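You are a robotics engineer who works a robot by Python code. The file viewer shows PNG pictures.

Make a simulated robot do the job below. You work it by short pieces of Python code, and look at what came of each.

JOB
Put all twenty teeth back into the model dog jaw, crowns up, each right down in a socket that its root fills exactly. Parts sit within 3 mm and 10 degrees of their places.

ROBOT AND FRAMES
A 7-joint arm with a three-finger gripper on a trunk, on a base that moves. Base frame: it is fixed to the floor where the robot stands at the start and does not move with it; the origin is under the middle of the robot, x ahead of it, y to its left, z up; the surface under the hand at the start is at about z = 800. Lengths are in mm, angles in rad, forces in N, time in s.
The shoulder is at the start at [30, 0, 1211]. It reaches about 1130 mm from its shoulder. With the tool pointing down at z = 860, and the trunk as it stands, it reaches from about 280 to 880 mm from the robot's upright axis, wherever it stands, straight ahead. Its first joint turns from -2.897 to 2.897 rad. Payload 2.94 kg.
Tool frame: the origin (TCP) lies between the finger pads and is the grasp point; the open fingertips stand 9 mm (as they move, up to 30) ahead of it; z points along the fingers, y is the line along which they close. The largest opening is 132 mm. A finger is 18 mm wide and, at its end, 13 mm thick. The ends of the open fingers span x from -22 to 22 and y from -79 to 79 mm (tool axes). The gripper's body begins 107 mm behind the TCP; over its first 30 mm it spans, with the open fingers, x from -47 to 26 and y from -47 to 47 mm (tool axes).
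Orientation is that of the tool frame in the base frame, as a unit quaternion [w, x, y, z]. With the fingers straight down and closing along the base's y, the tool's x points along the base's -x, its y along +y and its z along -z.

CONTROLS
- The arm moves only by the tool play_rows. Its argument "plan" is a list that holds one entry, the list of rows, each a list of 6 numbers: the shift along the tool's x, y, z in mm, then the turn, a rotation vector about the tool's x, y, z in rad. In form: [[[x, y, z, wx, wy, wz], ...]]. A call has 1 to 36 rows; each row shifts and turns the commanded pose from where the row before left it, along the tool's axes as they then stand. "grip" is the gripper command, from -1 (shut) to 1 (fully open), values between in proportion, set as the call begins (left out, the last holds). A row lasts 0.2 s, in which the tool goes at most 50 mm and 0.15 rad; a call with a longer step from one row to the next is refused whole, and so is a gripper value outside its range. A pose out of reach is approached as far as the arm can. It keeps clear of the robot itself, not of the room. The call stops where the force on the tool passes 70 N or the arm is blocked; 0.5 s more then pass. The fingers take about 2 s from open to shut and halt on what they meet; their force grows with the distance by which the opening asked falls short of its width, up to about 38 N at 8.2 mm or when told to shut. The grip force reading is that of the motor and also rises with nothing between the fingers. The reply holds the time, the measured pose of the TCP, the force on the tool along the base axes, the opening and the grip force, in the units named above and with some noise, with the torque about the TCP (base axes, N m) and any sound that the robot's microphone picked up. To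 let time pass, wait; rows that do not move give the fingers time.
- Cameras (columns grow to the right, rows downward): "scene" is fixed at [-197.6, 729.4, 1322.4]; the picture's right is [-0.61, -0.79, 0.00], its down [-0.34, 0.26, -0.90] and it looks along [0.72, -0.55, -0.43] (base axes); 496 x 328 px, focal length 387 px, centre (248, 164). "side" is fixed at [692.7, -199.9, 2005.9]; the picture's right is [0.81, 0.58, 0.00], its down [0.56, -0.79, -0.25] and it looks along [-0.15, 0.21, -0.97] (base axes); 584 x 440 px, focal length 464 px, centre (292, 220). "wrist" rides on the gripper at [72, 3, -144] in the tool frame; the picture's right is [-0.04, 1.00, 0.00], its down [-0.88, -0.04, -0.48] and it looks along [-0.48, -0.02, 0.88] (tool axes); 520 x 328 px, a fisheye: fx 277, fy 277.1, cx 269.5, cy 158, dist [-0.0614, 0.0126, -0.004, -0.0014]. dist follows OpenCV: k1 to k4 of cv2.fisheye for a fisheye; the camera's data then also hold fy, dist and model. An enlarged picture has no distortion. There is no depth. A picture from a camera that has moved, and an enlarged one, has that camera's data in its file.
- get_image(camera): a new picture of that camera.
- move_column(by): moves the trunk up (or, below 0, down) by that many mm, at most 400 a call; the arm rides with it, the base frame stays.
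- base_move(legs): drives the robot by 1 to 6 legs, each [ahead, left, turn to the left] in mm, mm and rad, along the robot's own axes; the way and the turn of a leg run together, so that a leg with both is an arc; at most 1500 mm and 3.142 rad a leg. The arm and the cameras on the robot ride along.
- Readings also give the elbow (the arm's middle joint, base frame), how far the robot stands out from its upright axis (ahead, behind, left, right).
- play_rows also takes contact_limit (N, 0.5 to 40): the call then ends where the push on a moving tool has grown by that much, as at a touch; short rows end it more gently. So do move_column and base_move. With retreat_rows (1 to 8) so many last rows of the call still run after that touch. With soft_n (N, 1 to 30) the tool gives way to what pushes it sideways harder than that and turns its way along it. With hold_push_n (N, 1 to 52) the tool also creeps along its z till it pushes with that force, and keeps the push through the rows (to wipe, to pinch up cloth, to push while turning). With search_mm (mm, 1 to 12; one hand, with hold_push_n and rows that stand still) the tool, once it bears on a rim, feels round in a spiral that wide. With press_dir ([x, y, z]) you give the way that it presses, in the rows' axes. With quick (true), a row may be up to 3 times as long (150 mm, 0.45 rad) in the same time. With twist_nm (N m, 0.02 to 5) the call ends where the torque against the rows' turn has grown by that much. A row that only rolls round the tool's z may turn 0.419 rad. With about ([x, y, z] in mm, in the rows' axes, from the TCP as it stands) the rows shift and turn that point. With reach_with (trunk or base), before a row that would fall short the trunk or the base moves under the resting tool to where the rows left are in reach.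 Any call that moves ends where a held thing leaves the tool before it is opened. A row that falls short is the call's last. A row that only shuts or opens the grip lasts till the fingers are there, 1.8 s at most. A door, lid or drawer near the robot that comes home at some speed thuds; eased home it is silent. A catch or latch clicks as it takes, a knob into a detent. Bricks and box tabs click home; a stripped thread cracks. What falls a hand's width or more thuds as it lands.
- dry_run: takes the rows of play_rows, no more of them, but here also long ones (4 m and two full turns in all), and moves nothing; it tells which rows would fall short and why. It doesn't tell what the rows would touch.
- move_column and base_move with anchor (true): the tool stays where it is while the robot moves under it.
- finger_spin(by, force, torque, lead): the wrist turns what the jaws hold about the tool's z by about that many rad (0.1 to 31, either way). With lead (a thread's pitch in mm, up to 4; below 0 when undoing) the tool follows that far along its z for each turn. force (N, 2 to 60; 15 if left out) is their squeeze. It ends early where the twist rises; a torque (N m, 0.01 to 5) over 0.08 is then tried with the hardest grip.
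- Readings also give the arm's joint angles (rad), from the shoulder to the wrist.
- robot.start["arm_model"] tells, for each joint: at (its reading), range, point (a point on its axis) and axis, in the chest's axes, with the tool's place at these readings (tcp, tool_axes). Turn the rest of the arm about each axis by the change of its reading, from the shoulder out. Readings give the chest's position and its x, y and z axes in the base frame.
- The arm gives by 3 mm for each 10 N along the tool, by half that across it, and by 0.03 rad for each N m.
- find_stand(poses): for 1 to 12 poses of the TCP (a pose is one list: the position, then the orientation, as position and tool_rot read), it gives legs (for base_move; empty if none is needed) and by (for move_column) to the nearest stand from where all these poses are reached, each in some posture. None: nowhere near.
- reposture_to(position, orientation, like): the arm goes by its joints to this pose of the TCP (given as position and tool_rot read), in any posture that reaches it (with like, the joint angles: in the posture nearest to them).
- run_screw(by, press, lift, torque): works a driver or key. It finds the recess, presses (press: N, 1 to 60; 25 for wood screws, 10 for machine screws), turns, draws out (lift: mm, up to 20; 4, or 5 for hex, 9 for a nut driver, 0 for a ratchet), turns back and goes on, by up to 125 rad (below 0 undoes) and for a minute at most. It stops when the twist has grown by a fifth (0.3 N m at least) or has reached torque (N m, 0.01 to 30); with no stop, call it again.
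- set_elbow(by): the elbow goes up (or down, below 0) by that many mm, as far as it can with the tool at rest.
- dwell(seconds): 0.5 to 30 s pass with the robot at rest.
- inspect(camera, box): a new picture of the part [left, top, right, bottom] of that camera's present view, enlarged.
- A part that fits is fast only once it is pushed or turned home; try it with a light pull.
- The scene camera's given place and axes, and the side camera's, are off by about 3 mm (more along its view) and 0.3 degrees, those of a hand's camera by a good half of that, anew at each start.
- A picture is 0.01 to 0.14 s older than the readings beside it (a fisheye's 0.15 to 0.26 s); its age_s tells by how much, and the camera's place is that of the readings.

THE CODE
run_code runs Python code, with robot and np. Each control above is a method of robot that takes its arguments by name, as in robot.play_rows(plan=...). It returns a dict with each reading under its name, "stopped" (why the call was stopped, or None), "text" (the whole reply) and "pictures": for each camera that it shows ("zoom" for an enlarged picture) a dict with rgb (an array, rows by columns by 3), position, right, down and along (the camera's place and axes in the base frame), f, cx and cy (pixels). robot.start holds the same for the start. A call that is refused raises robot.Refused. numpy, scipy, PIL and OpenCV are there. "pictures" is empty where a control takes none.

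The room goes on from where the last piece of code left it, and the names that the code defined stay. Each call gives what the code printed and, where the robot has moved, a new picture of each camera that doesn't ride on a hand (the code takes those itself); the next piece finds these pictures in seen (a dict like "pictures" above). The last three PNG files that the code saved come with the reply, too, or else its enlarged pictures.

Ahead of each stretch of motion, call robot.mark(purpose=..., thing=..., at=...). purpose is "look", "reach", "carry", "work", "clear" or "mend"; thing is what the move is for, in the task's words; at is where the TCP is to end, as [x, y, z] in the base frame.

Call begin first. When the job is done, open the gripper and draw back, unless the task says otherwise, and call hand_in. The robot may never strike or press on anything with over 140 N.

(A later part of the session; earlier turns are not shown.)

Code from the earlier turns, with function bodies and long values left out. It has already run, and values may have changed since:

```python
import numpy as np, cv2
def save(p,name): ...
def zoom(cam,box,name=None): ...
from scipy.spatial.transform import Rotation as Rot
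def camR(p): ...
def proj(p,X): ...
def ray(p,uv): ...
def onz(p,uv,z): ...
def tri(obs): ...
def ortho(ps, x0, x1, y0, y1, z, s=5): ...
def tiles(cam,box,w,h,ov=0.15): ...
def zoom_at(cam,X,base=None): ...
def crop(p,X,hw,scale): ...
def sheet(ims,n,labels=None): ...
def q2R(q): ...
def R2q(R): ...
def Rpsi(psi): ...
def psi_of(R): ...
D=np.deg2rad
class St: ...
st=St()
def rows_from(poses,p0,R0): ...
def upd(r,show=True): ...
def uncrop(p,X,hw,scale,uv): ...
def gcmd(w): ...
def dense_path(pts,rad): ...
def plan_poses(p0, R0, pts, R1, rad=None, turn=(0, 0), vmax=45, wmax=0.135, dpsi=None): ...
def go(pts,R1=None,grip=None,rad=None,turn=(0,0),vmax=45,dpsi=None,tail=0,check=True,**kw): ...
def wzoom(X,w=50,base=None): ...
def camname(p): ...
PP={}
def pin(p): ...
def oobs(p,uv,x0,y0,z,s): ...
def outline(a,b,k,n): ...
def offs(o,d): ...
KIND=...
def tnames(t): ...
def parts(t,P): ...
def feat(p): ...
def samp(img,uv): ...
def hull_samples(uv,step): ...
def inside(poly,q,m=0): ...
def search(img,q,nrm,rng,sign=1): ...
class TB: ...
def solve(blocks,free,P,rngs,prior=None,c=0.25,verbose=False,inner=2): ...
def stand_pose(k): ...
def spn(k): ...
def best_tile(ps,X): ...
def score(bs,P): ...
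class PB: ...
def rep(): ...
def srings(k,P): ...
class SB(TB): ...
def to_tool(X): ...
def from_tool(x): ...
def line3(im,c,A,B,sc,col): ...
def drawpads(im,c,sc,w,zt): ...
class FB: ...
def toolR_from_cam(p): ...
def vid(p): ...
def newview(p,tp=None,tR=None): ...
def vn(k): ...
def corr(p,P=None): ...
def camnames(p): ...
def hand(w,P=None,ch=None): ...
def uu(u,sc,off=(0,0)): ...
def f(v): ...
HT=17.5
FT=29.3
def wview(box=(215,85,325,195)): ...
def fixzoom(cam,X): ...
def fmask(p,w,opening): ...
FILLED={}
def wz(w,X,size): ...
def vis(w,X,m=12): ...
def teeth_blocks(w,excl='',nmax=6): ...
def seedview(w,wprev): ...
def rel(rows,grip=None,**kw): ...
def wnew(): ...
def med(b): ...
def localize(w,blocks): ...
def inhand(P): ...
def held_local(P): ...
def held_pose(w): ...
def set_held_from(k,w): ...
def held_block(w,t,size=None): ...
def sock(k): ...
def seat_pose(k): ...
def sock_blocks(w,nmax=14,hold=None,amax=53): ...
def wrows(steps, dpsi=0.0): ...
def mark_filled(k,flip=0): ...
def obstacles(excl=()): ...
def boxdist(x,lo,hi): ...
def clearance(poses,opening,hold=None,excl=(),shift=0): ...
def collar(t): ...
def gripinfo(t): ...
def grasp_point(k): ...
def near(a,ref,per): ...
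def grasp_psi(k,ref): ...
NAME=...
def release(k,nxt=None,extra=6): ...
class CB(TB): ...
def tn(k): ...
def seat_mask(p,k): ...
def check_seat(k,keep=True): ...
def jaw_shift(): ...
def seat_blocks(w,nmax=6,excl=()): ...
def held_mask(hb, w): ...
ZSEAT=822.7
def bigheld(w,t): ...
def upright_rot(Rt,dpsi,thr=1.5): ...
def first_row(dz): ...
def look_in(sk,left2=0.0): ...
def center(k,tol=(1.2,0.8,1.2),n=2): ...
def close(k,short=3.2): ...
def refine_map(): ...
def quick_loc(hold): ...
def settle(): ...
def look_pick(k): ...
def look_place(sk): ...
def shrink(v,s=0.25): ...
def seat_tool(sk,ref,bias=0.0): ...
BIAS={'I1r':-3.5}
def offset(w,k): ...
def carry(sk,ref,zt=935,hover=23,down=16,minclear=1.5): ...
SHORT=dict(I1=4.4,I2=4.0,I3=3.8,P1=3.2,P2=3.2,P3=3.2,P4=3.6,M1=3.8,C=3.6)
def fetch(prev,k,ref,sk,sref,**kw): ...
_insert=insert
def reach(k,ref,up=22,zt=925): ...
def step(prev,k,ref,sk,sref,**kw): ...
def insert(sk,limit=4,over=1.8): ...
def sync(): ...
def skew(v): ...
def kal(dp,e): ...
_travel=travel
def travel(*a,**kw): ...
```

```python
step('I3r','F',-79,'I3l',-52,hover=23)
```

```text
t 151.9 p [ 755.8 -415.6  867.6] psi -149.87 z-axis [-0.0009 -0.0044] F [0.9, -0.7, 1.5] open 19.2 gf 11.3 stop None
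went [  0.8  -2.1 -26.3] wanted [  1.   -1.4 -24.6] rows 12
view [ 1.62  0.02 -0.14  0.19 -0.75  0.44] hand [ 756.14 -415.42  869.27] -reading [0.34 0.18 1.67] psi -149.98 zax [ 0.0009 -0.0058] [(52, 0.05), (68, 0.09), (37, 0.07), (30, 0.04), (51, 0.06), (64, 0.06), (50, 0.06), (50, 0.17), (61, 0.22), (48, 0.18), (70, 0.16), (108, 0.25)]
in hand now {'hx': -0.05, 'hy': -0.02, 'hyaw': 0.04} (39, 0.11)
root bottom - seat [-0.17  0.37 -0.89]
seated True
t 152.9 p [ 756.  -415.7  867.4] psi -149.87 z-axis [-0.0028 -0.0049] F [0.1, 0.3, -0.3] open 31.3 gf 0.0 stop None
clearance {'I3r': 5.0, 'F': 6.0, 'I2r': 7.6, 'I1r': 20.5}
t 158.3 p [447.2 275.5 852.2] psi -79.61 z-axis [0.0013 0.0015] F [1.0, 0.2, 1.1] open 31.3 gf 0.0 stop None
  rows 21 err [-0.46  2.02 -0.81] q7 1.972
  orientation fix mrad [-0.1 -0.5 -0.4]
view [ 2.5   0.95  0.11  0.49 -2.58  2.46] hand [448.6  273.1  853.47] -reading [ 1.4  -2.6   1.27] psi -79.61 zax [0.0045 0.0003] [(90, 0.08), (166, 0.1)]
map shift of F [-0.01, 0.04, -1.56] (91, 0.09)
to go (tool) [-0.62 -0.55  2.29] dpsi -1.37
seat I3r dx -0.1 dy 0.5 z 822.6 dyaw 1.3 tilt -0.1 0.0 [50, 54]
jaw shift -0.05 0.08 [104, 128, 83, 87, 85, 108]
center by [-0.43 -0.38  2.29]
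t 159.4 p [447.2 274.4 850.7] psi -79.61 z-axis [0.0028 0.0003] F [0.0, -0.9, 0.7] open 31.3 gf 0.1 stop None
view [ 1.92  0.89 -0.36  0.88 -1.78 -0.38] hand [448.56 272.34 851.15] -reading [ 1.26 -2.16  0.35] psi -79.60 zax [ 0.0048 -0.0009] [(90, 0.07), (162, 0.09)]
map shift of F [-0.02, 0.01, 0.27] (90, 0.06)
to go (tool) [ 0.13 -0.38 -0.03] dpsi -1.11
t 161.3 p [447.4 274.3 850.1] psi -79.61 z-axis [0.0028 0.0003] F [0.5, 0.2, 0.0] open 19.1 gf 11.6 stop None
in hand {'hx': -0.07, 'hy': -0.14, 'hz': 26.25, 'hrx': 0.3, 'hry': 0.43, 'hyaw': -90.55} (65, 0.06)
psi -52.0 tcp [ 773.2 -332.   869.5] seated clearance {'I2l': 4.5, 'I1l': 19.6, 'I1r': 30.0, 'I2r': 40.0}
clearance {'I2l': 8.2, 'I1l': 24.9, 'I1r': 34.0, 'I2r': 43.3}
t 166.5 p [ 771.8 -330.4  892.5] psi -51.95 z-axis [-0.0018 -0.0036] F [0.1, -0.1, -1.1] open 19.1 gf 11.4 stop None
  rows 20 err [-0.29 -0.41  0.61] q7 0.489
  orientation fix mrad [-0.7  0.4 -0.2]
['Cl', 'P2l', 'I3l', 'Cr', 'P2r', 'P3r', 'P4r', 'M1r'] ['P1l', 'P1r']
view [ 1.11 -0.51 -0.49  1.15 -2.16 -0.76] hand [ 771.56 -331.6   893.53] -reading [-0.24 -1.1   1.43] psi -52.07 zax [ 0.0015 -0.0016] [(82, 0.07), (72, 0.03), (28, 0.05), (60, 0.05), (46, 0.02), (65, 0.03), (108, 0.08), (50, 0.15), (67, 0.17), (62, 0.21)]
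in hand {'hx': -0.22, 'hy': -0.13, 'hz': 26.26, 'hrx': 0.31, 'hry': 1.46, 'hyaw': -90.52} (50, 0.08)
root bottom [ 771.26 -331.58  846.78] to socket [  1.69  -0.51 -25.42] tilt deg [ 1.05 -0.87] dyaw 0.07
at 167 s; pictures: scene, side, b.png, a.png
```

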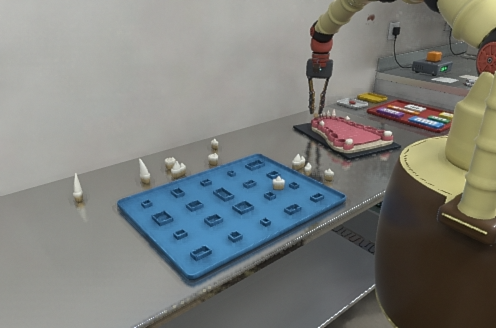

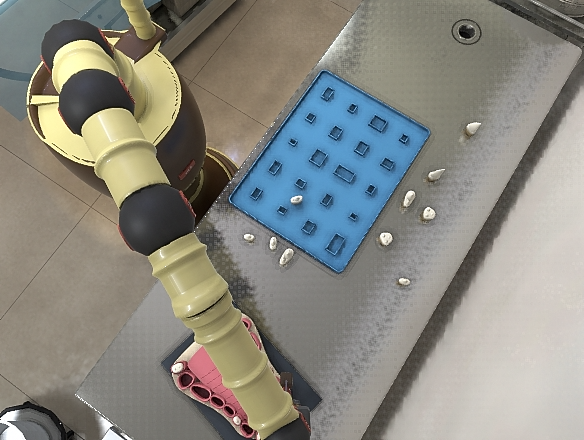

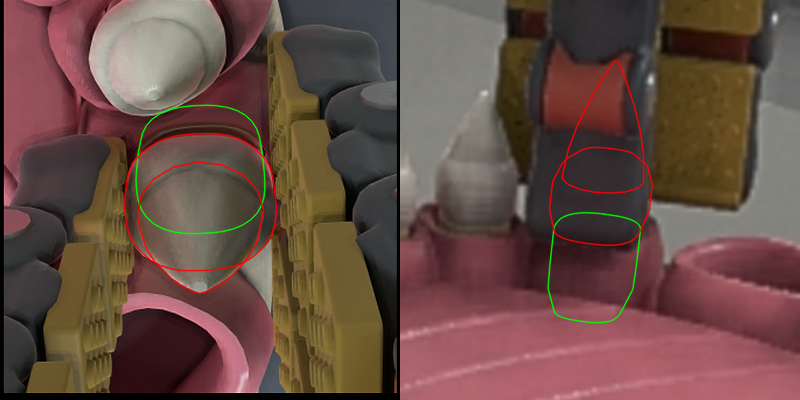

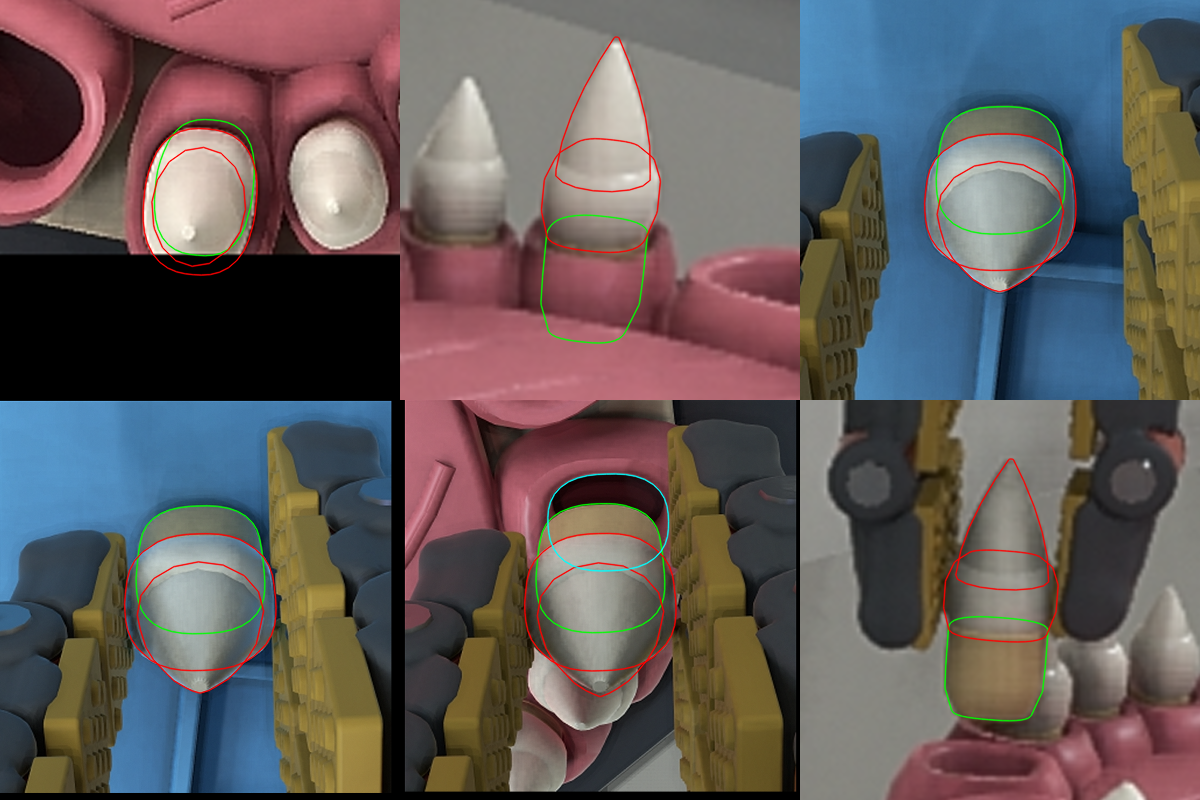

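```python
ok=insert('I3l'); save(sheet(st.img,2),'b.png')
def sim_clear(sk,flip,gx=None,bias=0,present=(),extra=0):
    t=sk[:-1]; g,w=gripinfo(t); g=g if gx is None else gx
    keep=dict(FILLED)
    for j in present:
        if j not in FILLED: mark_filled(j)
    a=D(PP[sk+'_yaw']+bias); tgt=np.r_[sock(sk)[:2]+g*np.array([np.cos(a),np.sin(a)]),ZSEAT+HT+FT]; R1=Rpsi(a+(np.pi if flip else 0))
    c=clearance([(tgt+[0,0,15],R1),(tgt,R1)],w-0.2+extra,excl=(sk,)); FILLED.clear(); FILLED.update(keep); return dict(list(c.items())[:2])
pres=['I3l']
for t in ('P2','P3','P4','M1','C'):
    for s in 'lr':
        print(t+s,'pair +y',sim_clear(t+s,0,present=pres),'| pair -y',sim_clear(t+s,1,present=pres),'| open',sim_clear(t+s,0,present=pres,extra=14),sim_clear(t+s,1,present=pres,extra=14))
    pres+=[t+'l',t+'r']
for gx in(-1,-2,-3): print(gx,sim_clear('P2l',0,gx),sim_clear('P2l',0,gx,1.5))
```

```text
t 169.5 p [ 772.8 -331.6  868.4] psi -51.95 z-axis [-0.0018 -0.0036] F [0.4, -1.1, 0.7] open 19.1 gf 11.9 stop None
went [  1.   -1.1 -23.7] wanted [  1.4  -0.4 -24.1] rows 12
view [-0.24 -0.69 -0.01  0.32 -0.52 -2.61] hand [ 773.05 -331.78  868.5 ] -reading [ 0.25 -0.18  0.1 ] psi -52.12 zax [ 0.0007 -0.0016] [(80, 0.07), (72, 0.04), (45, 0.05), (33, 0.03), (59, 0.02), (104, 0.1), (68, 0.18), (26, 0.17), (68, 0.18)]
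in hand now {'hx': 0.0, 'hy': -0.01, 'hyaw': 0.04} (35, 0.13)
root bottom - seat [-0.24  0.33 -0.95]
seated True
P2l pair +y {'P1l': 0.5} | pair -y {'P1l': 2.4} | open {'P1l': 7.0} {'P1l': 9.2}
P2r pair +y {'P1r': 2.3} | pair -y {'P1r': 0.6} | open {'P1r': 9.1} {'P1r': 7.0}
P3l pair +y {'P2l': 2.2, 'P1l': 30.0} | pair -y {'P2l': 5.3, 'P1l': 34.3} | open {'P2l': 8.1, 'P1l': 30.4} {'P2l': 11.8, 'P1l': 37.8}
P3r pair +y {'P2r': 5.2, 'P1r': 34.3} | pair -y {'P2r': 2.3, 'P1r': 30.1} | open {'P2r': 11.8, 'P1r': 37.8} {'P2r': 8.1, 'P1r': 30.5}
P4l pair +y {'P3l': 4.8, 'P2l': 36.3} | pair -y {'P3l': 5.9, 'P2l': 38.6} | open {'P3l': 11.2, 'P2l': 37.9} {'P3l': 12.5, 'P2l': 41.5}
P4r pair +y {'P3r': 5.9, 'P2r': 38.7} | pair -y {'P3r': 4.8, 'P2r': 36.3} | open {'P3r': 12.5, 'P2r': 41.6} {'P3r': 11.3, 'P2r': 38.0}
M1l pair +y {'P4l': 12.9, 'M2l': 13.1} | pair -y {'P4l': 3.7, 'M2l': 7.7} | open {'P4l': 17.5, 'M2l': 18.3} {'P4l': 9.1, 'M2l': 12.4}
M1r pair +y {'P4r': 3.6, 'M2r': 7.7} | pair -y {'P4r': 12.9, 'M2r': 13.1} | open {'P4r': 9.0, 'M2r': 12.3} {'P4r': 17.4, 'M2r': 18.3}
Cl pair +y {'I3l': 9.7, 'P1l': 10.1} | pair -y {'I3l': 0.0, 'P1l': 7.3} | open {'I3l': 11.9, 'P1l': 15.8} {'I3l': 1.8, 'P1l': 12.4}
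Cr pair +y {'I3r': 0.0, 'P1r': 7.5} | pair -y {'I3r': 9.7, 'P1r': 10.0} | open {'I3r': 1.6, 'P1r': 12.5} {'I3r': 11.8, 'P1r': 15.6}
-1 {'P1l': 0.8} {'P1l': 1.3}
-2 {'P1l': 1.4} {'P1l': 1.9}
-3 {'P1l': 1.9} {'P1l': 2.4}
at 170 s; pictures: scene, side, b.png
```

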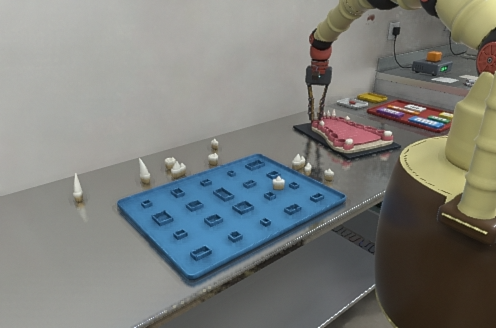

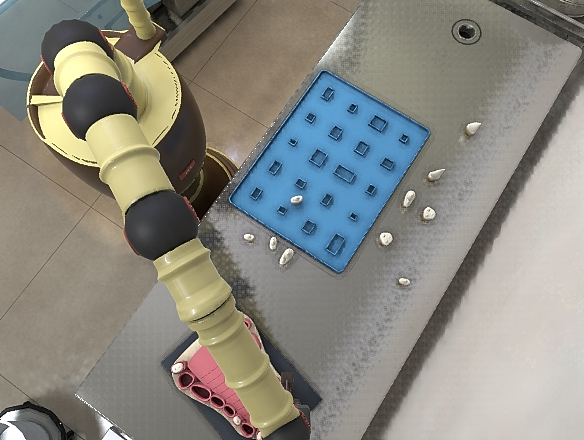

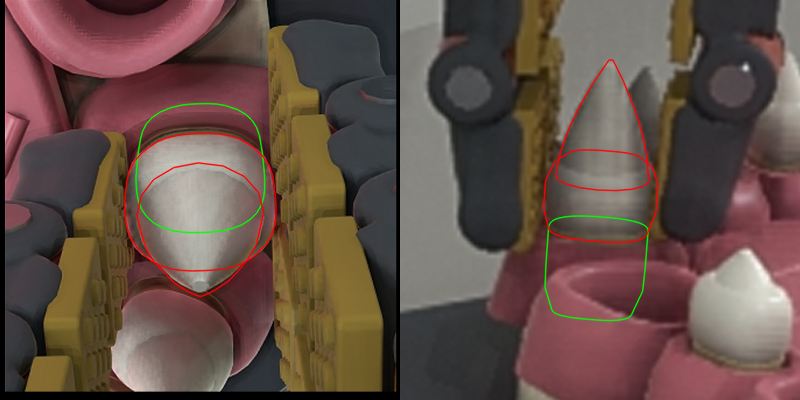

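```python
GX={'A':-2.0}; BIAS['P2l']=1.0
def grasp_point(k):
    R,o=stand_pose(k)(PP); return o+R@[GX.get(k,gripinfo(KIND[k])[0]),0,HT+FT]
fetch('I3l','T',23,'P2r',-6)
```

```text
t 170.5 p [ 773.2 -331.8  868.1] psi -51.95 z-axis [-0.0027 -0.0009] F [-0.1, 0.9, -0.1] open 26.4 gf 0.3 stop None
clearance {'I3l': 3.4, 'I2l': 5.1, 'T': 5.9, 'I1l': 18.2}
t 174.4 p [839.6  86.  847.3] psi 22.96 z-axis [0.0016 0.0024] F [0.0, -0.3, -0.2] open 26.4 gf 0.1 stop None
  rows 14 err [ 0.7   0.25 -1.03] q7 -0.297
  orientation fix mrad [-0.  -0.2  0. ]
view [ 0.41 -2.17 -0.61 -0.58 -0.88 -0.69] hand [838.89  85.31 848.22] -reading [-0.61 -0.79  0.72] psi 22.84 zax [-0.0018  0.0018] [(75, 0.08), (181, 0.13), (168, 0.12)]
map shift of T [0.03, -0.03, -0.54] (74, 0.08)
to go (tool) [ 0.01 -1.24  0.99] dpsi -0.56
seat I3l dx 0.4 dy 0.3 z 823.7 dyaw 0.4 tilt 0.3 -0.7 [69, 44]
jaw shift -0.06 0.08 [104, 128, 83, 87, 85, 108]
center by [ 0.01 -0.99  0.99]
t 175.6 p [839.5  85.6 847.2] psi 22.96 z-axis [0.0016 0.0024] F [0.7, -0.1, 1.1] open 26.4 gf 0.0 stop None
view [-0.17 -0.95 -1.52 -0.45 -0.55 -1.06] hand [839.71  83.97 848.1 ] -reading [ 0.31 -1.63  1.  ] psi 22.83 zax [-0.0003  0.0018] [(63, 0.07), (170, 0.15), (158, 0.11)]
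map shift of T [0.01, 0.04, 0.02] (63, 0.07)
to go (tool) [0.22 0.34 0.87] dpsi -0.53
t 177.5 p [838.9  85.1 849. ] psi 22.96 z-axis [-0.002  -0.0004] F [0.5, 0.0, -0.4] open 14.5 gf 11.3 stop None
in hand {'hx': -0.28, 'hy': -0.2, 'hz': 27.12, 'hrx': -0.42, 'hry': -0.82, 'hyaw': 180.15} (45, 0.05)
psi -6.2 tcp [ 662.9 -414.9  870.3] seated clearance {'P1r': 2.6}
clearance {'P1r': 7.6, 'P1l': 32.4, 'I3l': 67.4}
t 181.8 p [ 664.7 -414.1  891. ] psi -5.96 z-axis [0.0022 0.0039] F [-0.7, 0.9, -0.4] open 14.5 gf 10.6 stop None
  rows 16 err [ 1.92 -0.6  -1.39] q7 -0.478
  orientation fix mrad [ 0.9 -0.7  1.1]
['P4r', 'P3r', 'P2r', 'Cr', 'P3l', 'P2l', 'P4l'] ['P1l', 'I3r']
view [-0.56 -0.44 -1.1   1.17  0.05 -0.25] hand [ 664.61 -413.76  890.34] -reading [-0.09  0.54 -0.66] psi -6.17 zax [0.0008 0.0058] [(108, 0.08), (85, 0.04), (28, 0.04), (59, 0.07), (72, 0.03), (47, 0.04), (123, 0.08), (61, 0.14), (56, 0.25)]
in hand {'hx': -0.21, 'hy': -0.07, 'hz': 27.15, 'hrx': -0.11, 'hry': 0.43, 'hyaw': 180.88} (44, 0.08)
root bottom [ 664.7  -413.52  842.69] to socket [ -1.25  -1.49 -21.33] tilt deg [ 0.37 -0.49] dyaw -0.75
at 182 s; pictures: scene, side, a.png
```

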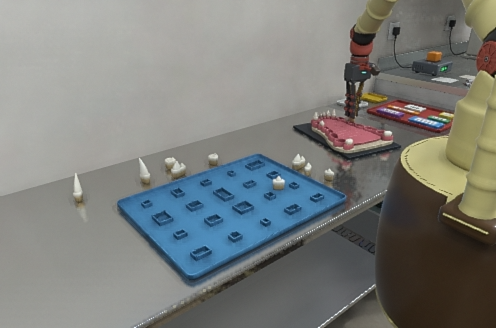

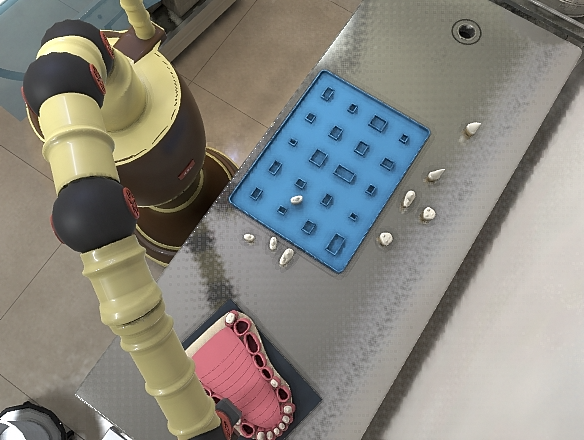

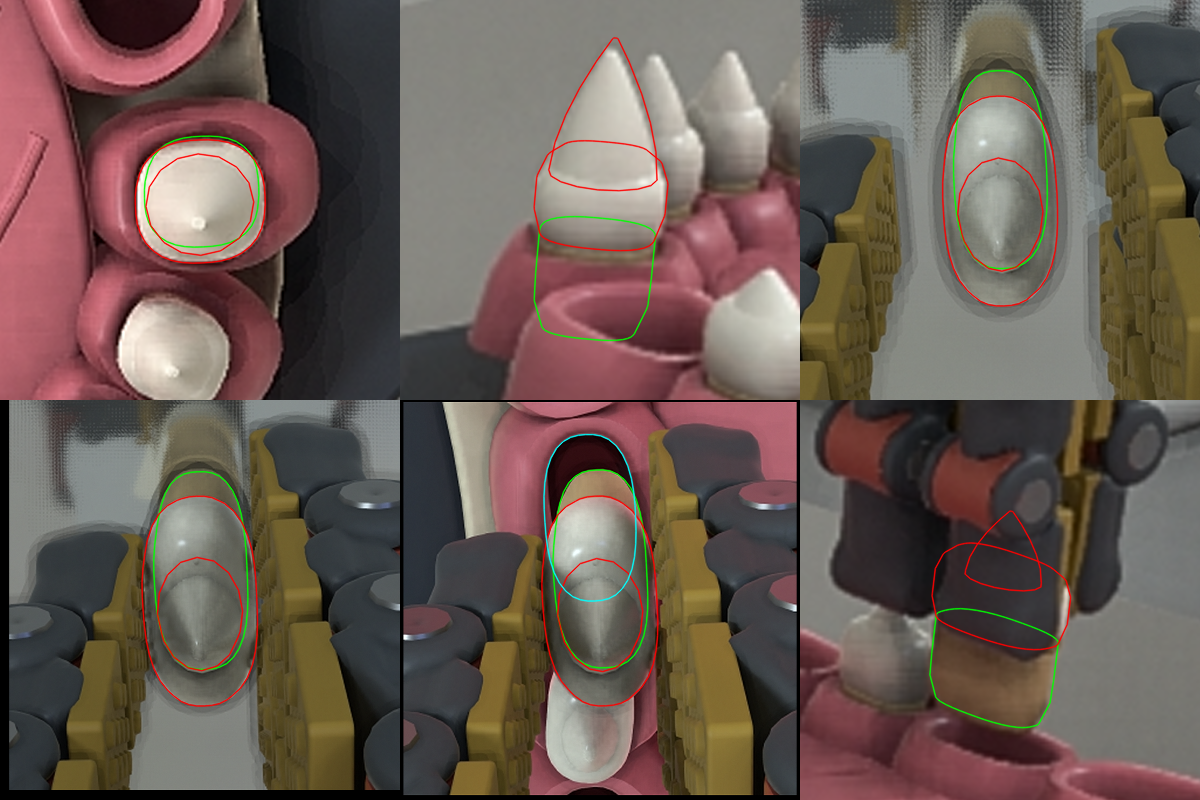

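```python
step('P2r','A',27,'P2l',-16)
```

```text
t 184.8 p [ 663.3 -415.2  870.1] psi -5.96 z-axis [0.0022 0.0039] F [0.6, -0.7, 2.1] open 14.5 gf 10.7 stop None
went [ -1.4  -0.9 -20.9] wanted [ -1.1  -1.3 -20. ] rows 11
view [ 0.67 -0.59 -0.39 -0.49 -2.42 -1.56] hand [ 663.13 -414.56  870.08] -reading [-0.17  0.64 -0.02] psi -6.16 zax [0.001 0.003] [(106, 0.09), (83, 0.03), (53, 0.07), (69, 0.04), (42, 0.07), (121, 0.08), (55, 0.16), (64, 0.15), (65, 0.17), (20, 0.21)]
in hand now {'hx': -0.15, 'hy': -0.11, 'hyaw': -0.74} (38, 0.11)
root bottom - seat [-0.09  0.43 -0.26]
seated True
t 185.7 p [ 662.7 -413.6  867.8] psi -5.96 z-axis [0.0022 0.0039] F [-0.8, -0.6, 0.1] open 27.1 gf 0.1 stop None
clearance {'P2r': 5.3, 'A': 6.2, 'P1r': 9.5, 'B': 38.5}
t 189.3 p [448.8 -53.3 849.5] psi 26.82 z-axis [0. 0.] F [0.1, 0.4, -1.0] open 27.1 gf 0.0 stop None
  rows 14 err [ 1.49 -0.38  0.3 ] q7 -0.609
  orientation fix mrad [ 0.1  0.1 -0.8]
view [-0.89 -0.5  -0.75 -0.27  0.01 -0.09] hand [448.76 -54.61 850.37] -reading [-0.14 -1.11  1.07] psi 26.77 zax [-0.0003 -0.0006] [(91, 0.09), (129, 0.06), (137, 0.08), (0, None)]
map shift of A [0.02, 0.05, 0.07] (92, 0.09)
to go (tool) [0.68 1.81 3.14] dpsi 0.40
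seat P2r dx -0.0 dy 0.3 z 822.5 dyaw -0.2 tilt -0.3 -0.3 [82, 52]
jaw shift -0.06 0.09 [104, 128, 83, 87, 85, 108]
center by [0.59 1.57 3.14]
t 190.5 p [447.  -52.1 845.9] psi 26.82 z-axis [-0.0019 -0.0005] F [-0.7, 0.0, -0.5] open 27.1 gf 0.1 stop None
view [-1.08  0.13 -0.63 -0.06 -0.18  0.67] hand [447.76 -53.23 846.02] -reading [ 0.76 -1.13 -0.08] psi 26.77 zax [0.0015 0.0001] [(95, 0.08), (133, 0.06), (130, 0.09), (0, None)]
map shift of A [-0.01, 0.02, 0.04] (95, 0.08)
to go (tool) [ 0.41  0.14 -1.22] dpsi 0.44
t 192.4 p [446.6 -52.9 846.2] psi 26.82 z-axis [-0.0019 -0.0005] F [0.7, -0.7, 0.5] open 14.4 gf 11.5 stop None
in hand {'hx': -1.18, 'hy': -0.15, 'hz': 25.09, 'hrx': -0.4, 'hry': -0.0, 'hyaw': -180.09} (56, 0.06)
psi -14.9 tcp [ 685.1 -297.4  868.3] seated clearance {'P1l': 1.3}
clearance {'P1l': 7.6, 'B': 37.6, 'M2l': 63.8}
t 196.0 p [ 684.2 -295.3  892.6] psi -14.70 z-axis [0.0003 0.002 ] F [-0.4, -0.4, 0.6] open 14.4 gf 11.2 stop None
  rows 12 err [-0.52  1.12  1.57] q7 -0.171
  orientation fix mrad [-0.1 -0.5  0.6]
['P4l', 'P3l', 'P2l', 'Cl', 'P3r', 'P4r', 'M1r', 'Cr'] ['P1l', 'P2r', 'P1r', 'I3l', 'I2l']
view [-0.64 -0.06  0.96  1.37 -1.01 -1.84] hand [ 684.55 -296.43  892.41] -reading [ 0.25 -1.13 -0.19] psi -14.86 zax [-0.0002  0.0041] [(109, 0.09), (85, 0.05), (27, 0.03), (49, 0.05), (71, 0.02), (122, 0.09), (84, 0.11), (32, 0.06), (27, 0.24), (84, 0.32), (63, 0.09), (80, 0.11), (53, 0.15)]
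in hand {'hx': -1.1, 'hy': -0.15, 'hz': 25.07, 'hrx': -0.3, 'hry': 0.67, 'hyaw': -180.34} (46, 0.06)
root bottom [ 685.36 -296.5   846.84] to socket [  0.85  -1.18 -25.48] tilt deg [ 0.58 -0.7 ] dyaw 0.17
at 196 s; pictures: scene, side, b.png, a.png
```

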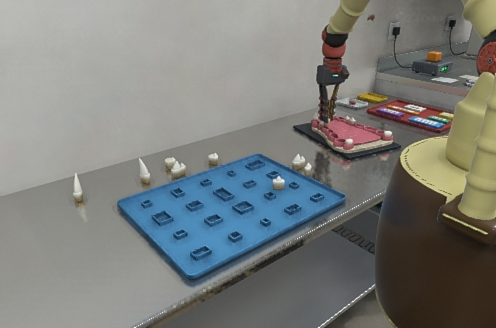

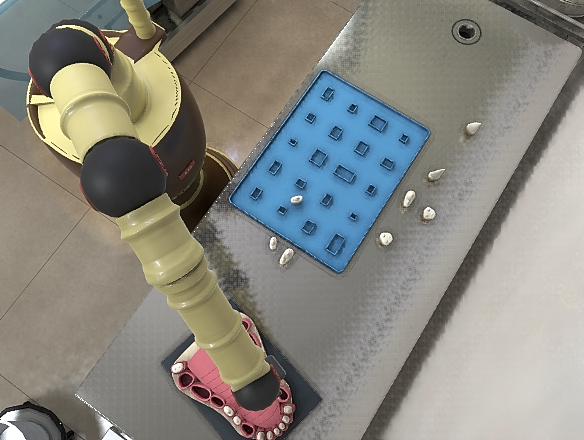

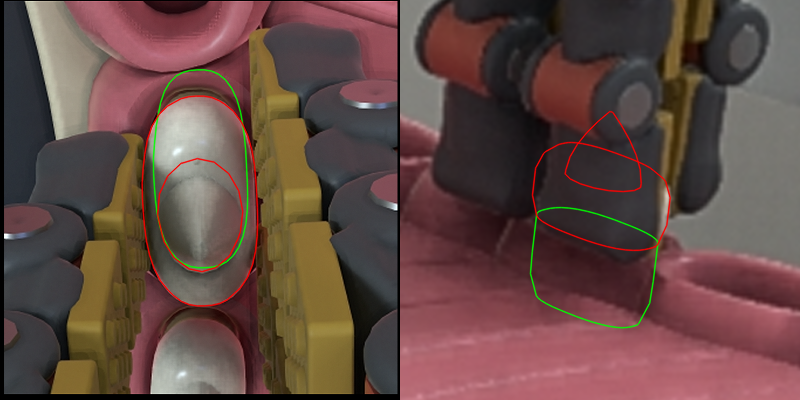

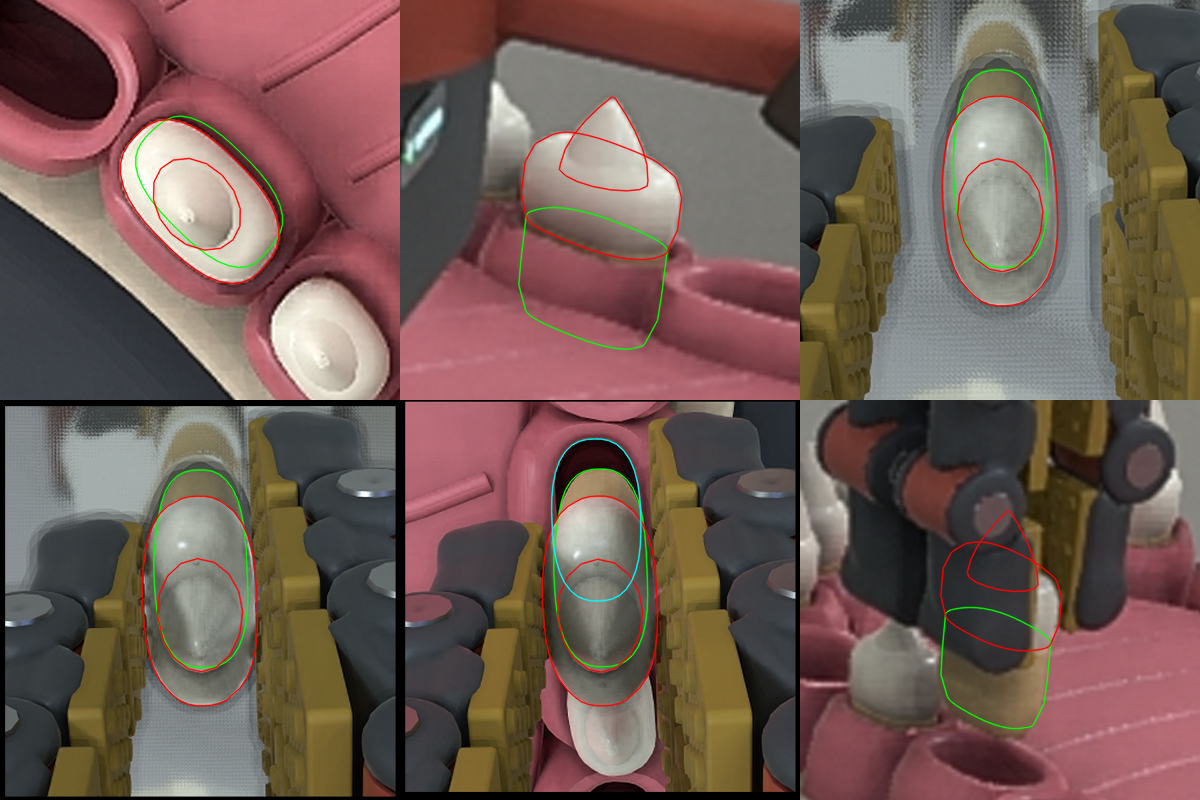

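```python
def insert(sk,limit=4,over=1.8):
    _insert(sk,limit,over); ok=(-3.5<st.left2<1.8) and -2<st.left<1.2
    st.zb=-0.4; print('seated',ok); return ok
step('P2l','B',-62,'P3l',-28)
```

```text
t 199.3 p [ 686.  -297.6  868. ] psi -14.70 z-axis [0.0003 0.002 ] F [-0.8, 0.1, 0.2] open 14.4 gf 11.2 stop stopped in row 11:
went [  1.7  -2.3 -24.6] wanted [  0.7  -1.  -24.1] rows 12
view [-0.3  -0.92 -0.13  1.55 -2.19 -1.08] hand [ 685.2  -297.62  868.97] -reading [-0.8  -0.02  0.97] psi -14.83 zax [-0.0012  0.0053] [(102, 0.1), (84, 0.03), (52, 0.06), (65, 0.02), (118, 0.07), (83, 0.14), (25, 0.06), (39, 0.15), (88, 0.34), (65, 0.12), (77, 0.08), (63, 0.14), (23, 0.25)]
in hand now {'hx': -0.06, 'hy': 0.02, 'hyaw': 0.06} (36, 0.06)
root bottom - seat [-0.18  0.05  0.7 ]
seated True
t 200.2 p [ 685.9 -297.6  867.9] psi -14.70 z-axis [-0.0017  0.0022] F [0.1, 0.2, 0.1] open 28.6 gf 0.1 stop None
clearance {'C': 0.3, 'B': 5.8, 'P2l': 6.1, 'P1l': 6.6}
Traceback (most recent call last):
  File "code55", line 6, in fetch
    reach(k,ref,up=max(22,PP.get(prev[:-1]+'.0h',30)-14)); imgs=check_seat(prev); jaw_shift()
    ~~~~~^^^^^^^^^^^^^^^^^^^^^^^^^^^^^^^^^^^^^^^^^^^^^^^^
  File "code56", line 8, in reach
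    travel(g+[0,0,0.6+getattr(st,'zb',0)],psi,max(zt,st.p[2]+up+25),up,max(24,PP.get(KIND[k]+'.0h',30)-12),st.r['opening'],minclear=1.5,tail=0)
    ~~~~~~^^^^^^^^^^^^^^^^^^^^^^^^^^^^^^^^^^^^^^^^^^^^^^^^^^^^^^^^^^^^^^^^^^^^^^^^^^^^^^^^^^^^^^^^^^^^^^^^^^^^^^^^^^^^^^^^^^^^^^^^^^^^^^^^^^^^^
  File "code58", line 11, in travel
    p0=st.p.copy(); r=_travel(*a,**kw); kal(st.cp-p0,st.p-st.cp); return r
                      ~~~~~~~^^^^^^^^^
  File "code42", line 27, in travel
    assert not cl or min(cl.values())>minclear,cl
           ^^^^^^^^^^^^^^^^^^^^^^^^^^^^^^^^^^^
AssertionError: {'C': 0.3, 'B': 5.8, 'P2l': 6.1, 'P1l': 6.6}
at 200 s; pictures: scene, side, b.png
```

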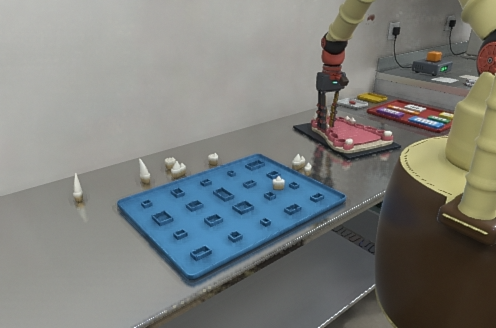

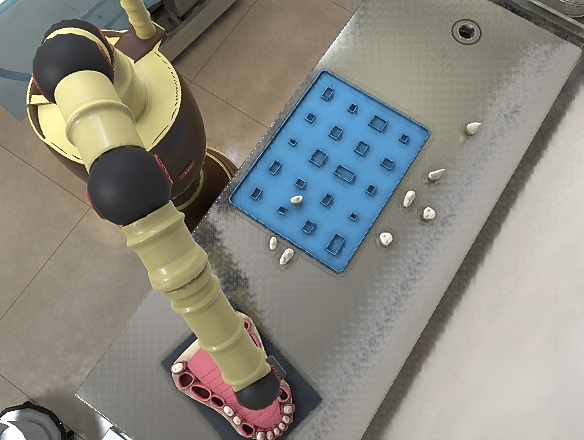

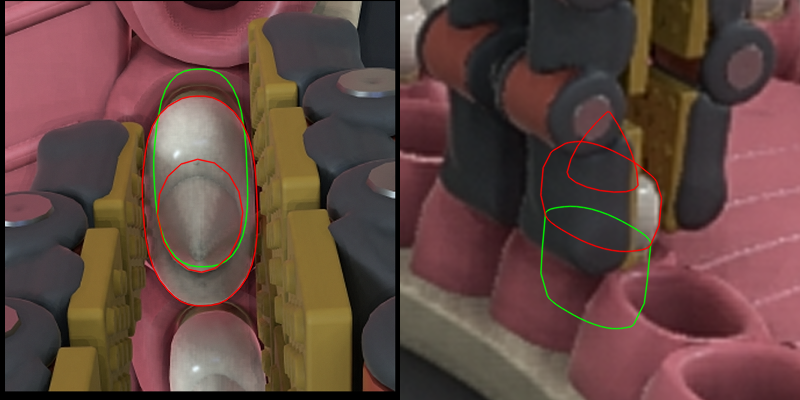

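```python
def fetch2(prev,k,ref,sk,sref,**kw):
    st.held=None
    reach(k,ref,up=max(22,PP.get(prev[:-1]+'.0h',30)-14)); imgs=check_seat(prev); jaw_shift()
    center(k,(0.9,0.8,1.2) if KIND[k][0]=='I' else (1.5,0.9,1.2)); im0=st.img
    assert med(st.tb[k])[1]<0.2 and np.abs(st.d).max()<2.2
    close(k,short=SHORT[KIND[k]])
    carry(sk,sref,**kw); save(sheet(imgs+im0+st.img,3),'a.png')
def pick_clear(k,ref,opening):
    g=grasp_point(k); R1=Rpsi(D(grasp_psi(k,ref))); return clearance([(g+[0,0,30],R1),(g,R1)],opening)
for k,ref in (('B',118),('G',54),('C',88),('O',97),('M',-125),('N',15),('P',32),('Q',148)): print(k,pick_clear(k,ref,gripinfo(KIND[k])[1]+12))
assert pick_clear('B',118,28.6)['C']>4
fetch2('P2l','B',118,'P3r',6)
```

```text
B {'B': 6.0, 'C': 6.5}
G {'G': 6.0}
C {'B': 3.2, 'C': 6.0}
O {'O': 6.0, 'N': 16.7, 'P': 62.0}
M {'M': 6.0}
N {'N': 6.0, 'O': 22.3}
P {'P': 6.0, 'O': 43.7}
Q {'Q': 6.0}
clearance {'B': 5.8, 'P2l': 6.1, 'P1l': 6.6, 'C': 6.6}
t 205.5 p [509.2 -27.4 848.8] psi 117.33 z-axis [-0.0024  0.0038] F [-0.2, -1.0, -0.5] open 28.6 gf 0.0 stop None
  rows 21 err [-0.28  0.84  1.4 ] q7 -2.121
  orientation fix mrad [ 0.8  0.6 -0.5]
view [ 0.   -1.96 -0.85  0.62 -1.6  -0.82] hand [509.58 -28.78 848.23] -reading [ 0.38 -1.58 -0.67] psi 117.38 zax [-0.0014  0.0013] [(154, 0.09), (114, 0.06), (110, 0.11), (208, 0.14)]
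map shift of B [0.02, -0.02, -0.01] (114, 0.07)
to go (tool) [0.57 0.05 1.  ] dpsi 0.11
seat P2l dx -0.1 dy -0.1 z 823.7 dyaw 1.2 tilt -0.9 0.4 [80, 25]
jaw shift -0.06 0.09 [104, 128, 83, 87, 85, 108]
t 207.3 p [509.  -27.  848.8] psi 117.48 z-axis [-0.0034  0.0021] F [0.1, -0.9, 0.3] open 16.6 gf 10.5 stop None
view [ 0.41 -2.92 -0.84  0.16 -2.01  1.58] hand [509.5  -28.63 848.14] -reading [ 0.5  -1.63 -0.66] psi 117.41 zax [-0.0036 -0.0001] [(154, 0.09), (93, 0.09), (209, 0.12)]
in hand {'hx': 0.07, 'hy': -0.21, 'hz': 27.27, 'hrx': 0.06, 'hry': -0.33, 'hyaw': -179.95} (68, 0.05)
psi 6.0 tcp [ 628.6 -415.1  870.5] seated clearance {'P2r': 5.4, 'P1r': 34.4}
clearance {'P2r': 7.4, 'C': 12.0, 'P1r': 38.0, 'M2l': 40.6}
t 212.1 p [ 628.5 -415.1  892.8] psi 5.96 z-axis [0.0018 0.0041] F [0.3, -0.3, -0.2] open 16.6 gf 11.0 stop None
  rows 18 err [ 0.2  -1.31 -0.99] q7 -0.719
  orientation fix mrad [ 0.9 -0.3 -0.1]
['P4r', 'P3r', 'Cr', 'P3l', 'P4l', 'M1l'] ['P2r', 'P1r', 'M2l', 'I3r', 'I2r', 'I1r']
view [ 0.94 -1.14  0.84  1.94  0.02 -0.11] hand [ 628.9  -415.04  893.01] -reading [0.4  0.06 0.21] psi 5.87 zax [0.001 0.006] [(129, 0.08), (32, 0.04), (45, 0.08), (59, 0.03), (107, 0.07), (89, 0.1), (30, 0.17), (64, 0.13), (113, 0.12), (76, 0.26), (53, 0.38), (51, 0.16)]
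in hand {'hx': 0.14, 'hy': -0.15, 'hz': 27.25, 'hrx': 0.2, 'hry': 0.6, 'hyaw': -179.86} (52, 0.07)
root bottom [ 628.62 -415.01  845.25] to socket [  0.09  -0.32 -23.89] tilt deg [ 0.52 -0.08] dyaw 0.01
at 213 s; pictures: scene, side, a.png
```

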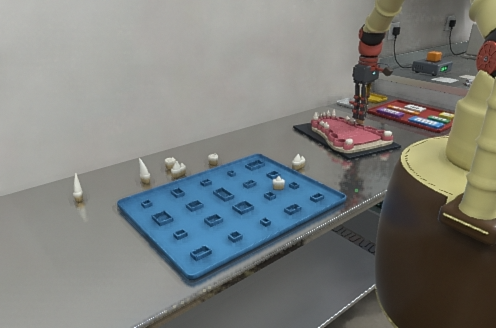

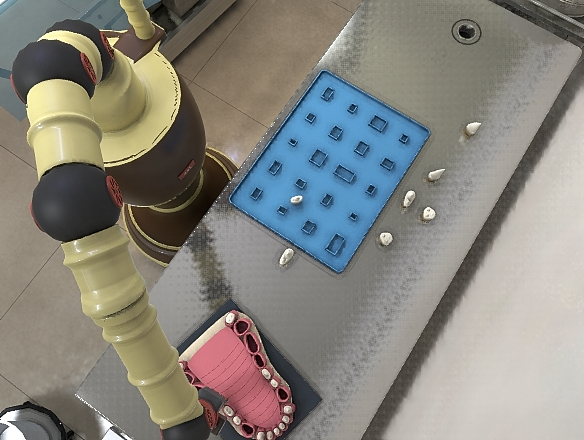

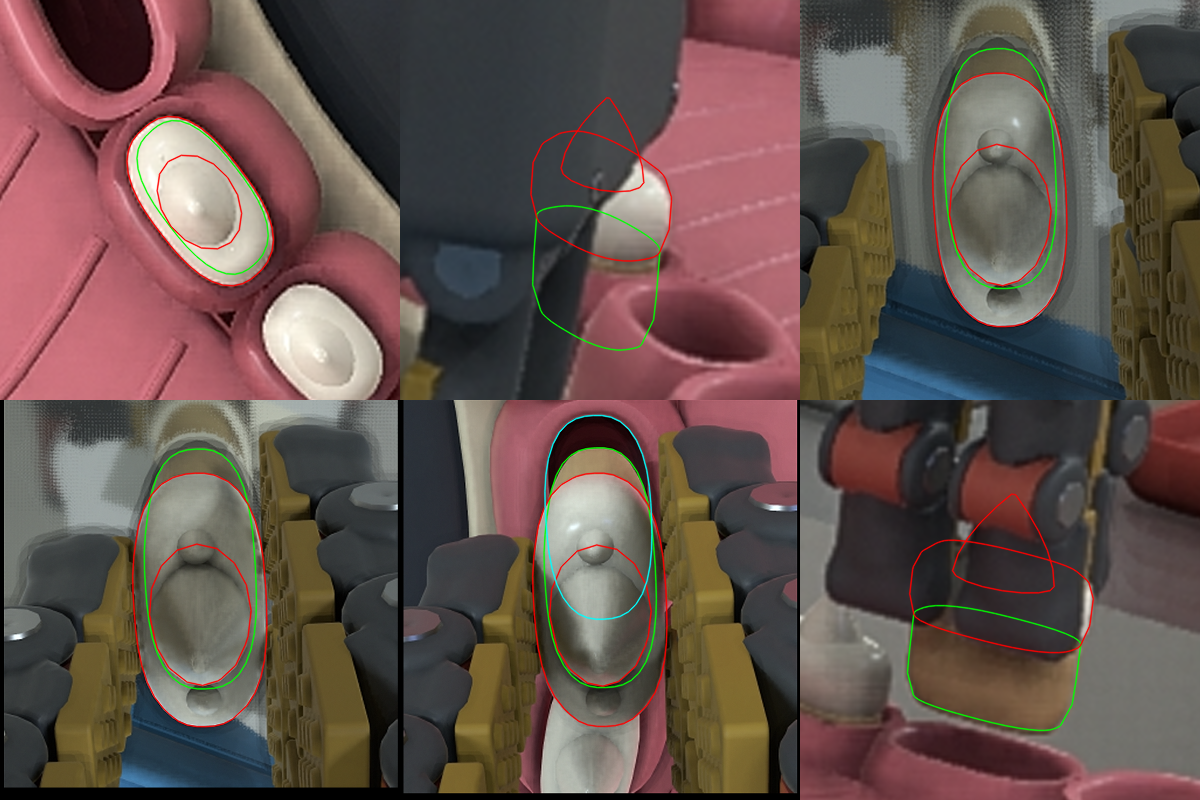

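```python
RECHECK=['P2l']
_check_seat=check_seat
def check_seat(k):
    ims=_check_seat(k)
    st.re=[]
    for j in list(RECHECK): st.re+=_check_seat(j); RECHECK.remove(j)
    if st.re: save(sheet(st.re,2),'c.png')
    return ims
step('P3r','G',54,'P3l',-28)
```

```text
t 215.0 p [ 629.4 -414.4  868.9] psi 5.96 z-axis [0.0019 0.0021] F [0.4, -0.2, 2.5] open 16.6 gf 11.0 stop None
went [  0.9   0.7 -23.9] wanted [  0.   -0.2 -22.6] rows 11
view [ 0.46 -0.63 -1.15  1.27 -0.05 -0.83] hand [ 628.92 -414.93  869.89] -reading [-0.48 -0.53  0.99] psi 5.89 zax [0.001 0.004] [(126, 0.08), (39, 0.09), (51, 0.03), (101, 0.07), (84, 0.09), (64, 0.23), (57, 0.1), (78, 0.31)]
in hand now {'hx': -0.11, 'hy': -0.07, 'hyaw': -0.15} (47, 0.08)
root bottom - seat [ 0.03  0.28 -0.57]
seated True
t 216.0 p [ 628.2 -413.8  869.1] psi 5.96 z-axis [0.0018 0.0041] F [0.0, 0.1, 0.7] open 29.1 gf 0.1 stop None
clearance {'P3r': 5.1, 'G': 6.1, 'P2r': 11.8, 'P1r': 37.8}
t 220.4 p [490.1 101.7 850.6] psi 53.85 z-axis [0.0018 0.0009] F [-0.3, -0.3, -0.6] open 29.1 gf 0.0 stop None
  rows 16 err [-0.76 -1.07 -0.83] q7 -0.735
  orientation fix mrad [-0.2 -0.4  0.9]
view [-0.56 -1.66 -0.12  0.06  0.41 -2.14] hand [491.59  99.94 850.97] -reading [ 1.29 -1.86 -0.03] psi 53.69 zax [0.0014 0.0018] [(115, 0.09), (243, 0.1)]
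map shift of G [-0.04, -0.0, -0.3] (115, 0.09)
to go (tool) [-1.54  1.62 -0.2 ] dpsi -0.40
seat P3r dx 0.0 dy 0.4 z 822.5 dyaw 0.0 tilt -0.2 -0.1 [97, 69]
seat P2l dx -0.0 dy -0.0 z 822.9 dyaw 1.0 tilt -0.7 0.2 [80, 47]
jaw shift -0.06 0.09 [104, 128, 83, 87, 108]
center by [-1.37  1.44 -0.2 ]
t 221.6 p [490.6 103.  851.2] psi 53.85 z-axis [0.0018 0.0054] F [-0.5, -0.3, -0.5] open 29.1 gf 0.1 stop None
view [-1.4  -1.67 -0.54 -0.44  0.71 -0.52] hand [491.02 101.89 851.35] -reading [ 0.42 -1.01  0.15] psi 53.68 zax [0.0014 0.0021] [(114, 0.08), (242, 0.08)]
map shift of G [-0.01, 0.01, -0.06] (115, 0.08)
to go (tool) [-0.31  0.02  0.17] dpsi -0.46
t 223.3 p [490.3 103.1 849.9] psi 53.74 z-axis [0.0036 0.0018] F [0.2, 0.0, 0.4] open 16.8 gf 11.4 stop None
in hand {'hx': -0.23, 'hy': -0.18, 'hz': 26.38, 'hrx': -0.16, 'hry': 0.1, 'hyaw': 180.21} (68, 0.06)
psi -28.3 tcp [ 654.  -284.2  869.6] seated clearance {'P2l': 2.4, 'P1l': 30.2}
clearance {'P2l': 7.3, 'P1l': 34.2, 'C': 39.5, 'M2l': 80.0}
t 227.3 p [ 654.2 -283.8  893.1] psi -28.13 z-axis [0.0044 0.001 ] F [-0.1, 0.5, 0.1] open 16.8 gf 11.4 stop None
  rows 14 err [ 0.8  -0.71  0.57] q7 0.058
  orientation fix mrad [ 0.1 -0.8  0.5]
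['P4l', 'P3l', 'Cl', 'P4r', 'M1r'] ['P1l', 'P3r', 'P2r', 'M2r', 'I3l', 'I2l']
view [-0.39 -0.38  0.34  0.84 -1.03 -0.67] hand [ 653.88 -283.42  893.97] -reading [-0.32  0.38  0.97] psi -28.23 zax [0.0045 0.0033] [(127, 0.1), (30, 0.05), (17, 0.04), (104, 0.06), (86, 0.1), (30, 0.24), (107, 0.36), (44, 0.36), (62, 0.23), (67, 0.16), (52, 0.07)]
in hand {'hx': -0.17, 'hy': -0.27, 'hz': 26.46, 'hrx': -0.12, 'hry': 0.88, 'hyaw': 179.55} (58, 0.05)
root bottom [ 653.85 -283.39  847.01] to socket [  0.28  -1.01 -25.65] tilt deg [ 0.46 -0.71] dyaw 0.60
at 228 s; pictures: scene, side, b.png, c.png, a.png
```

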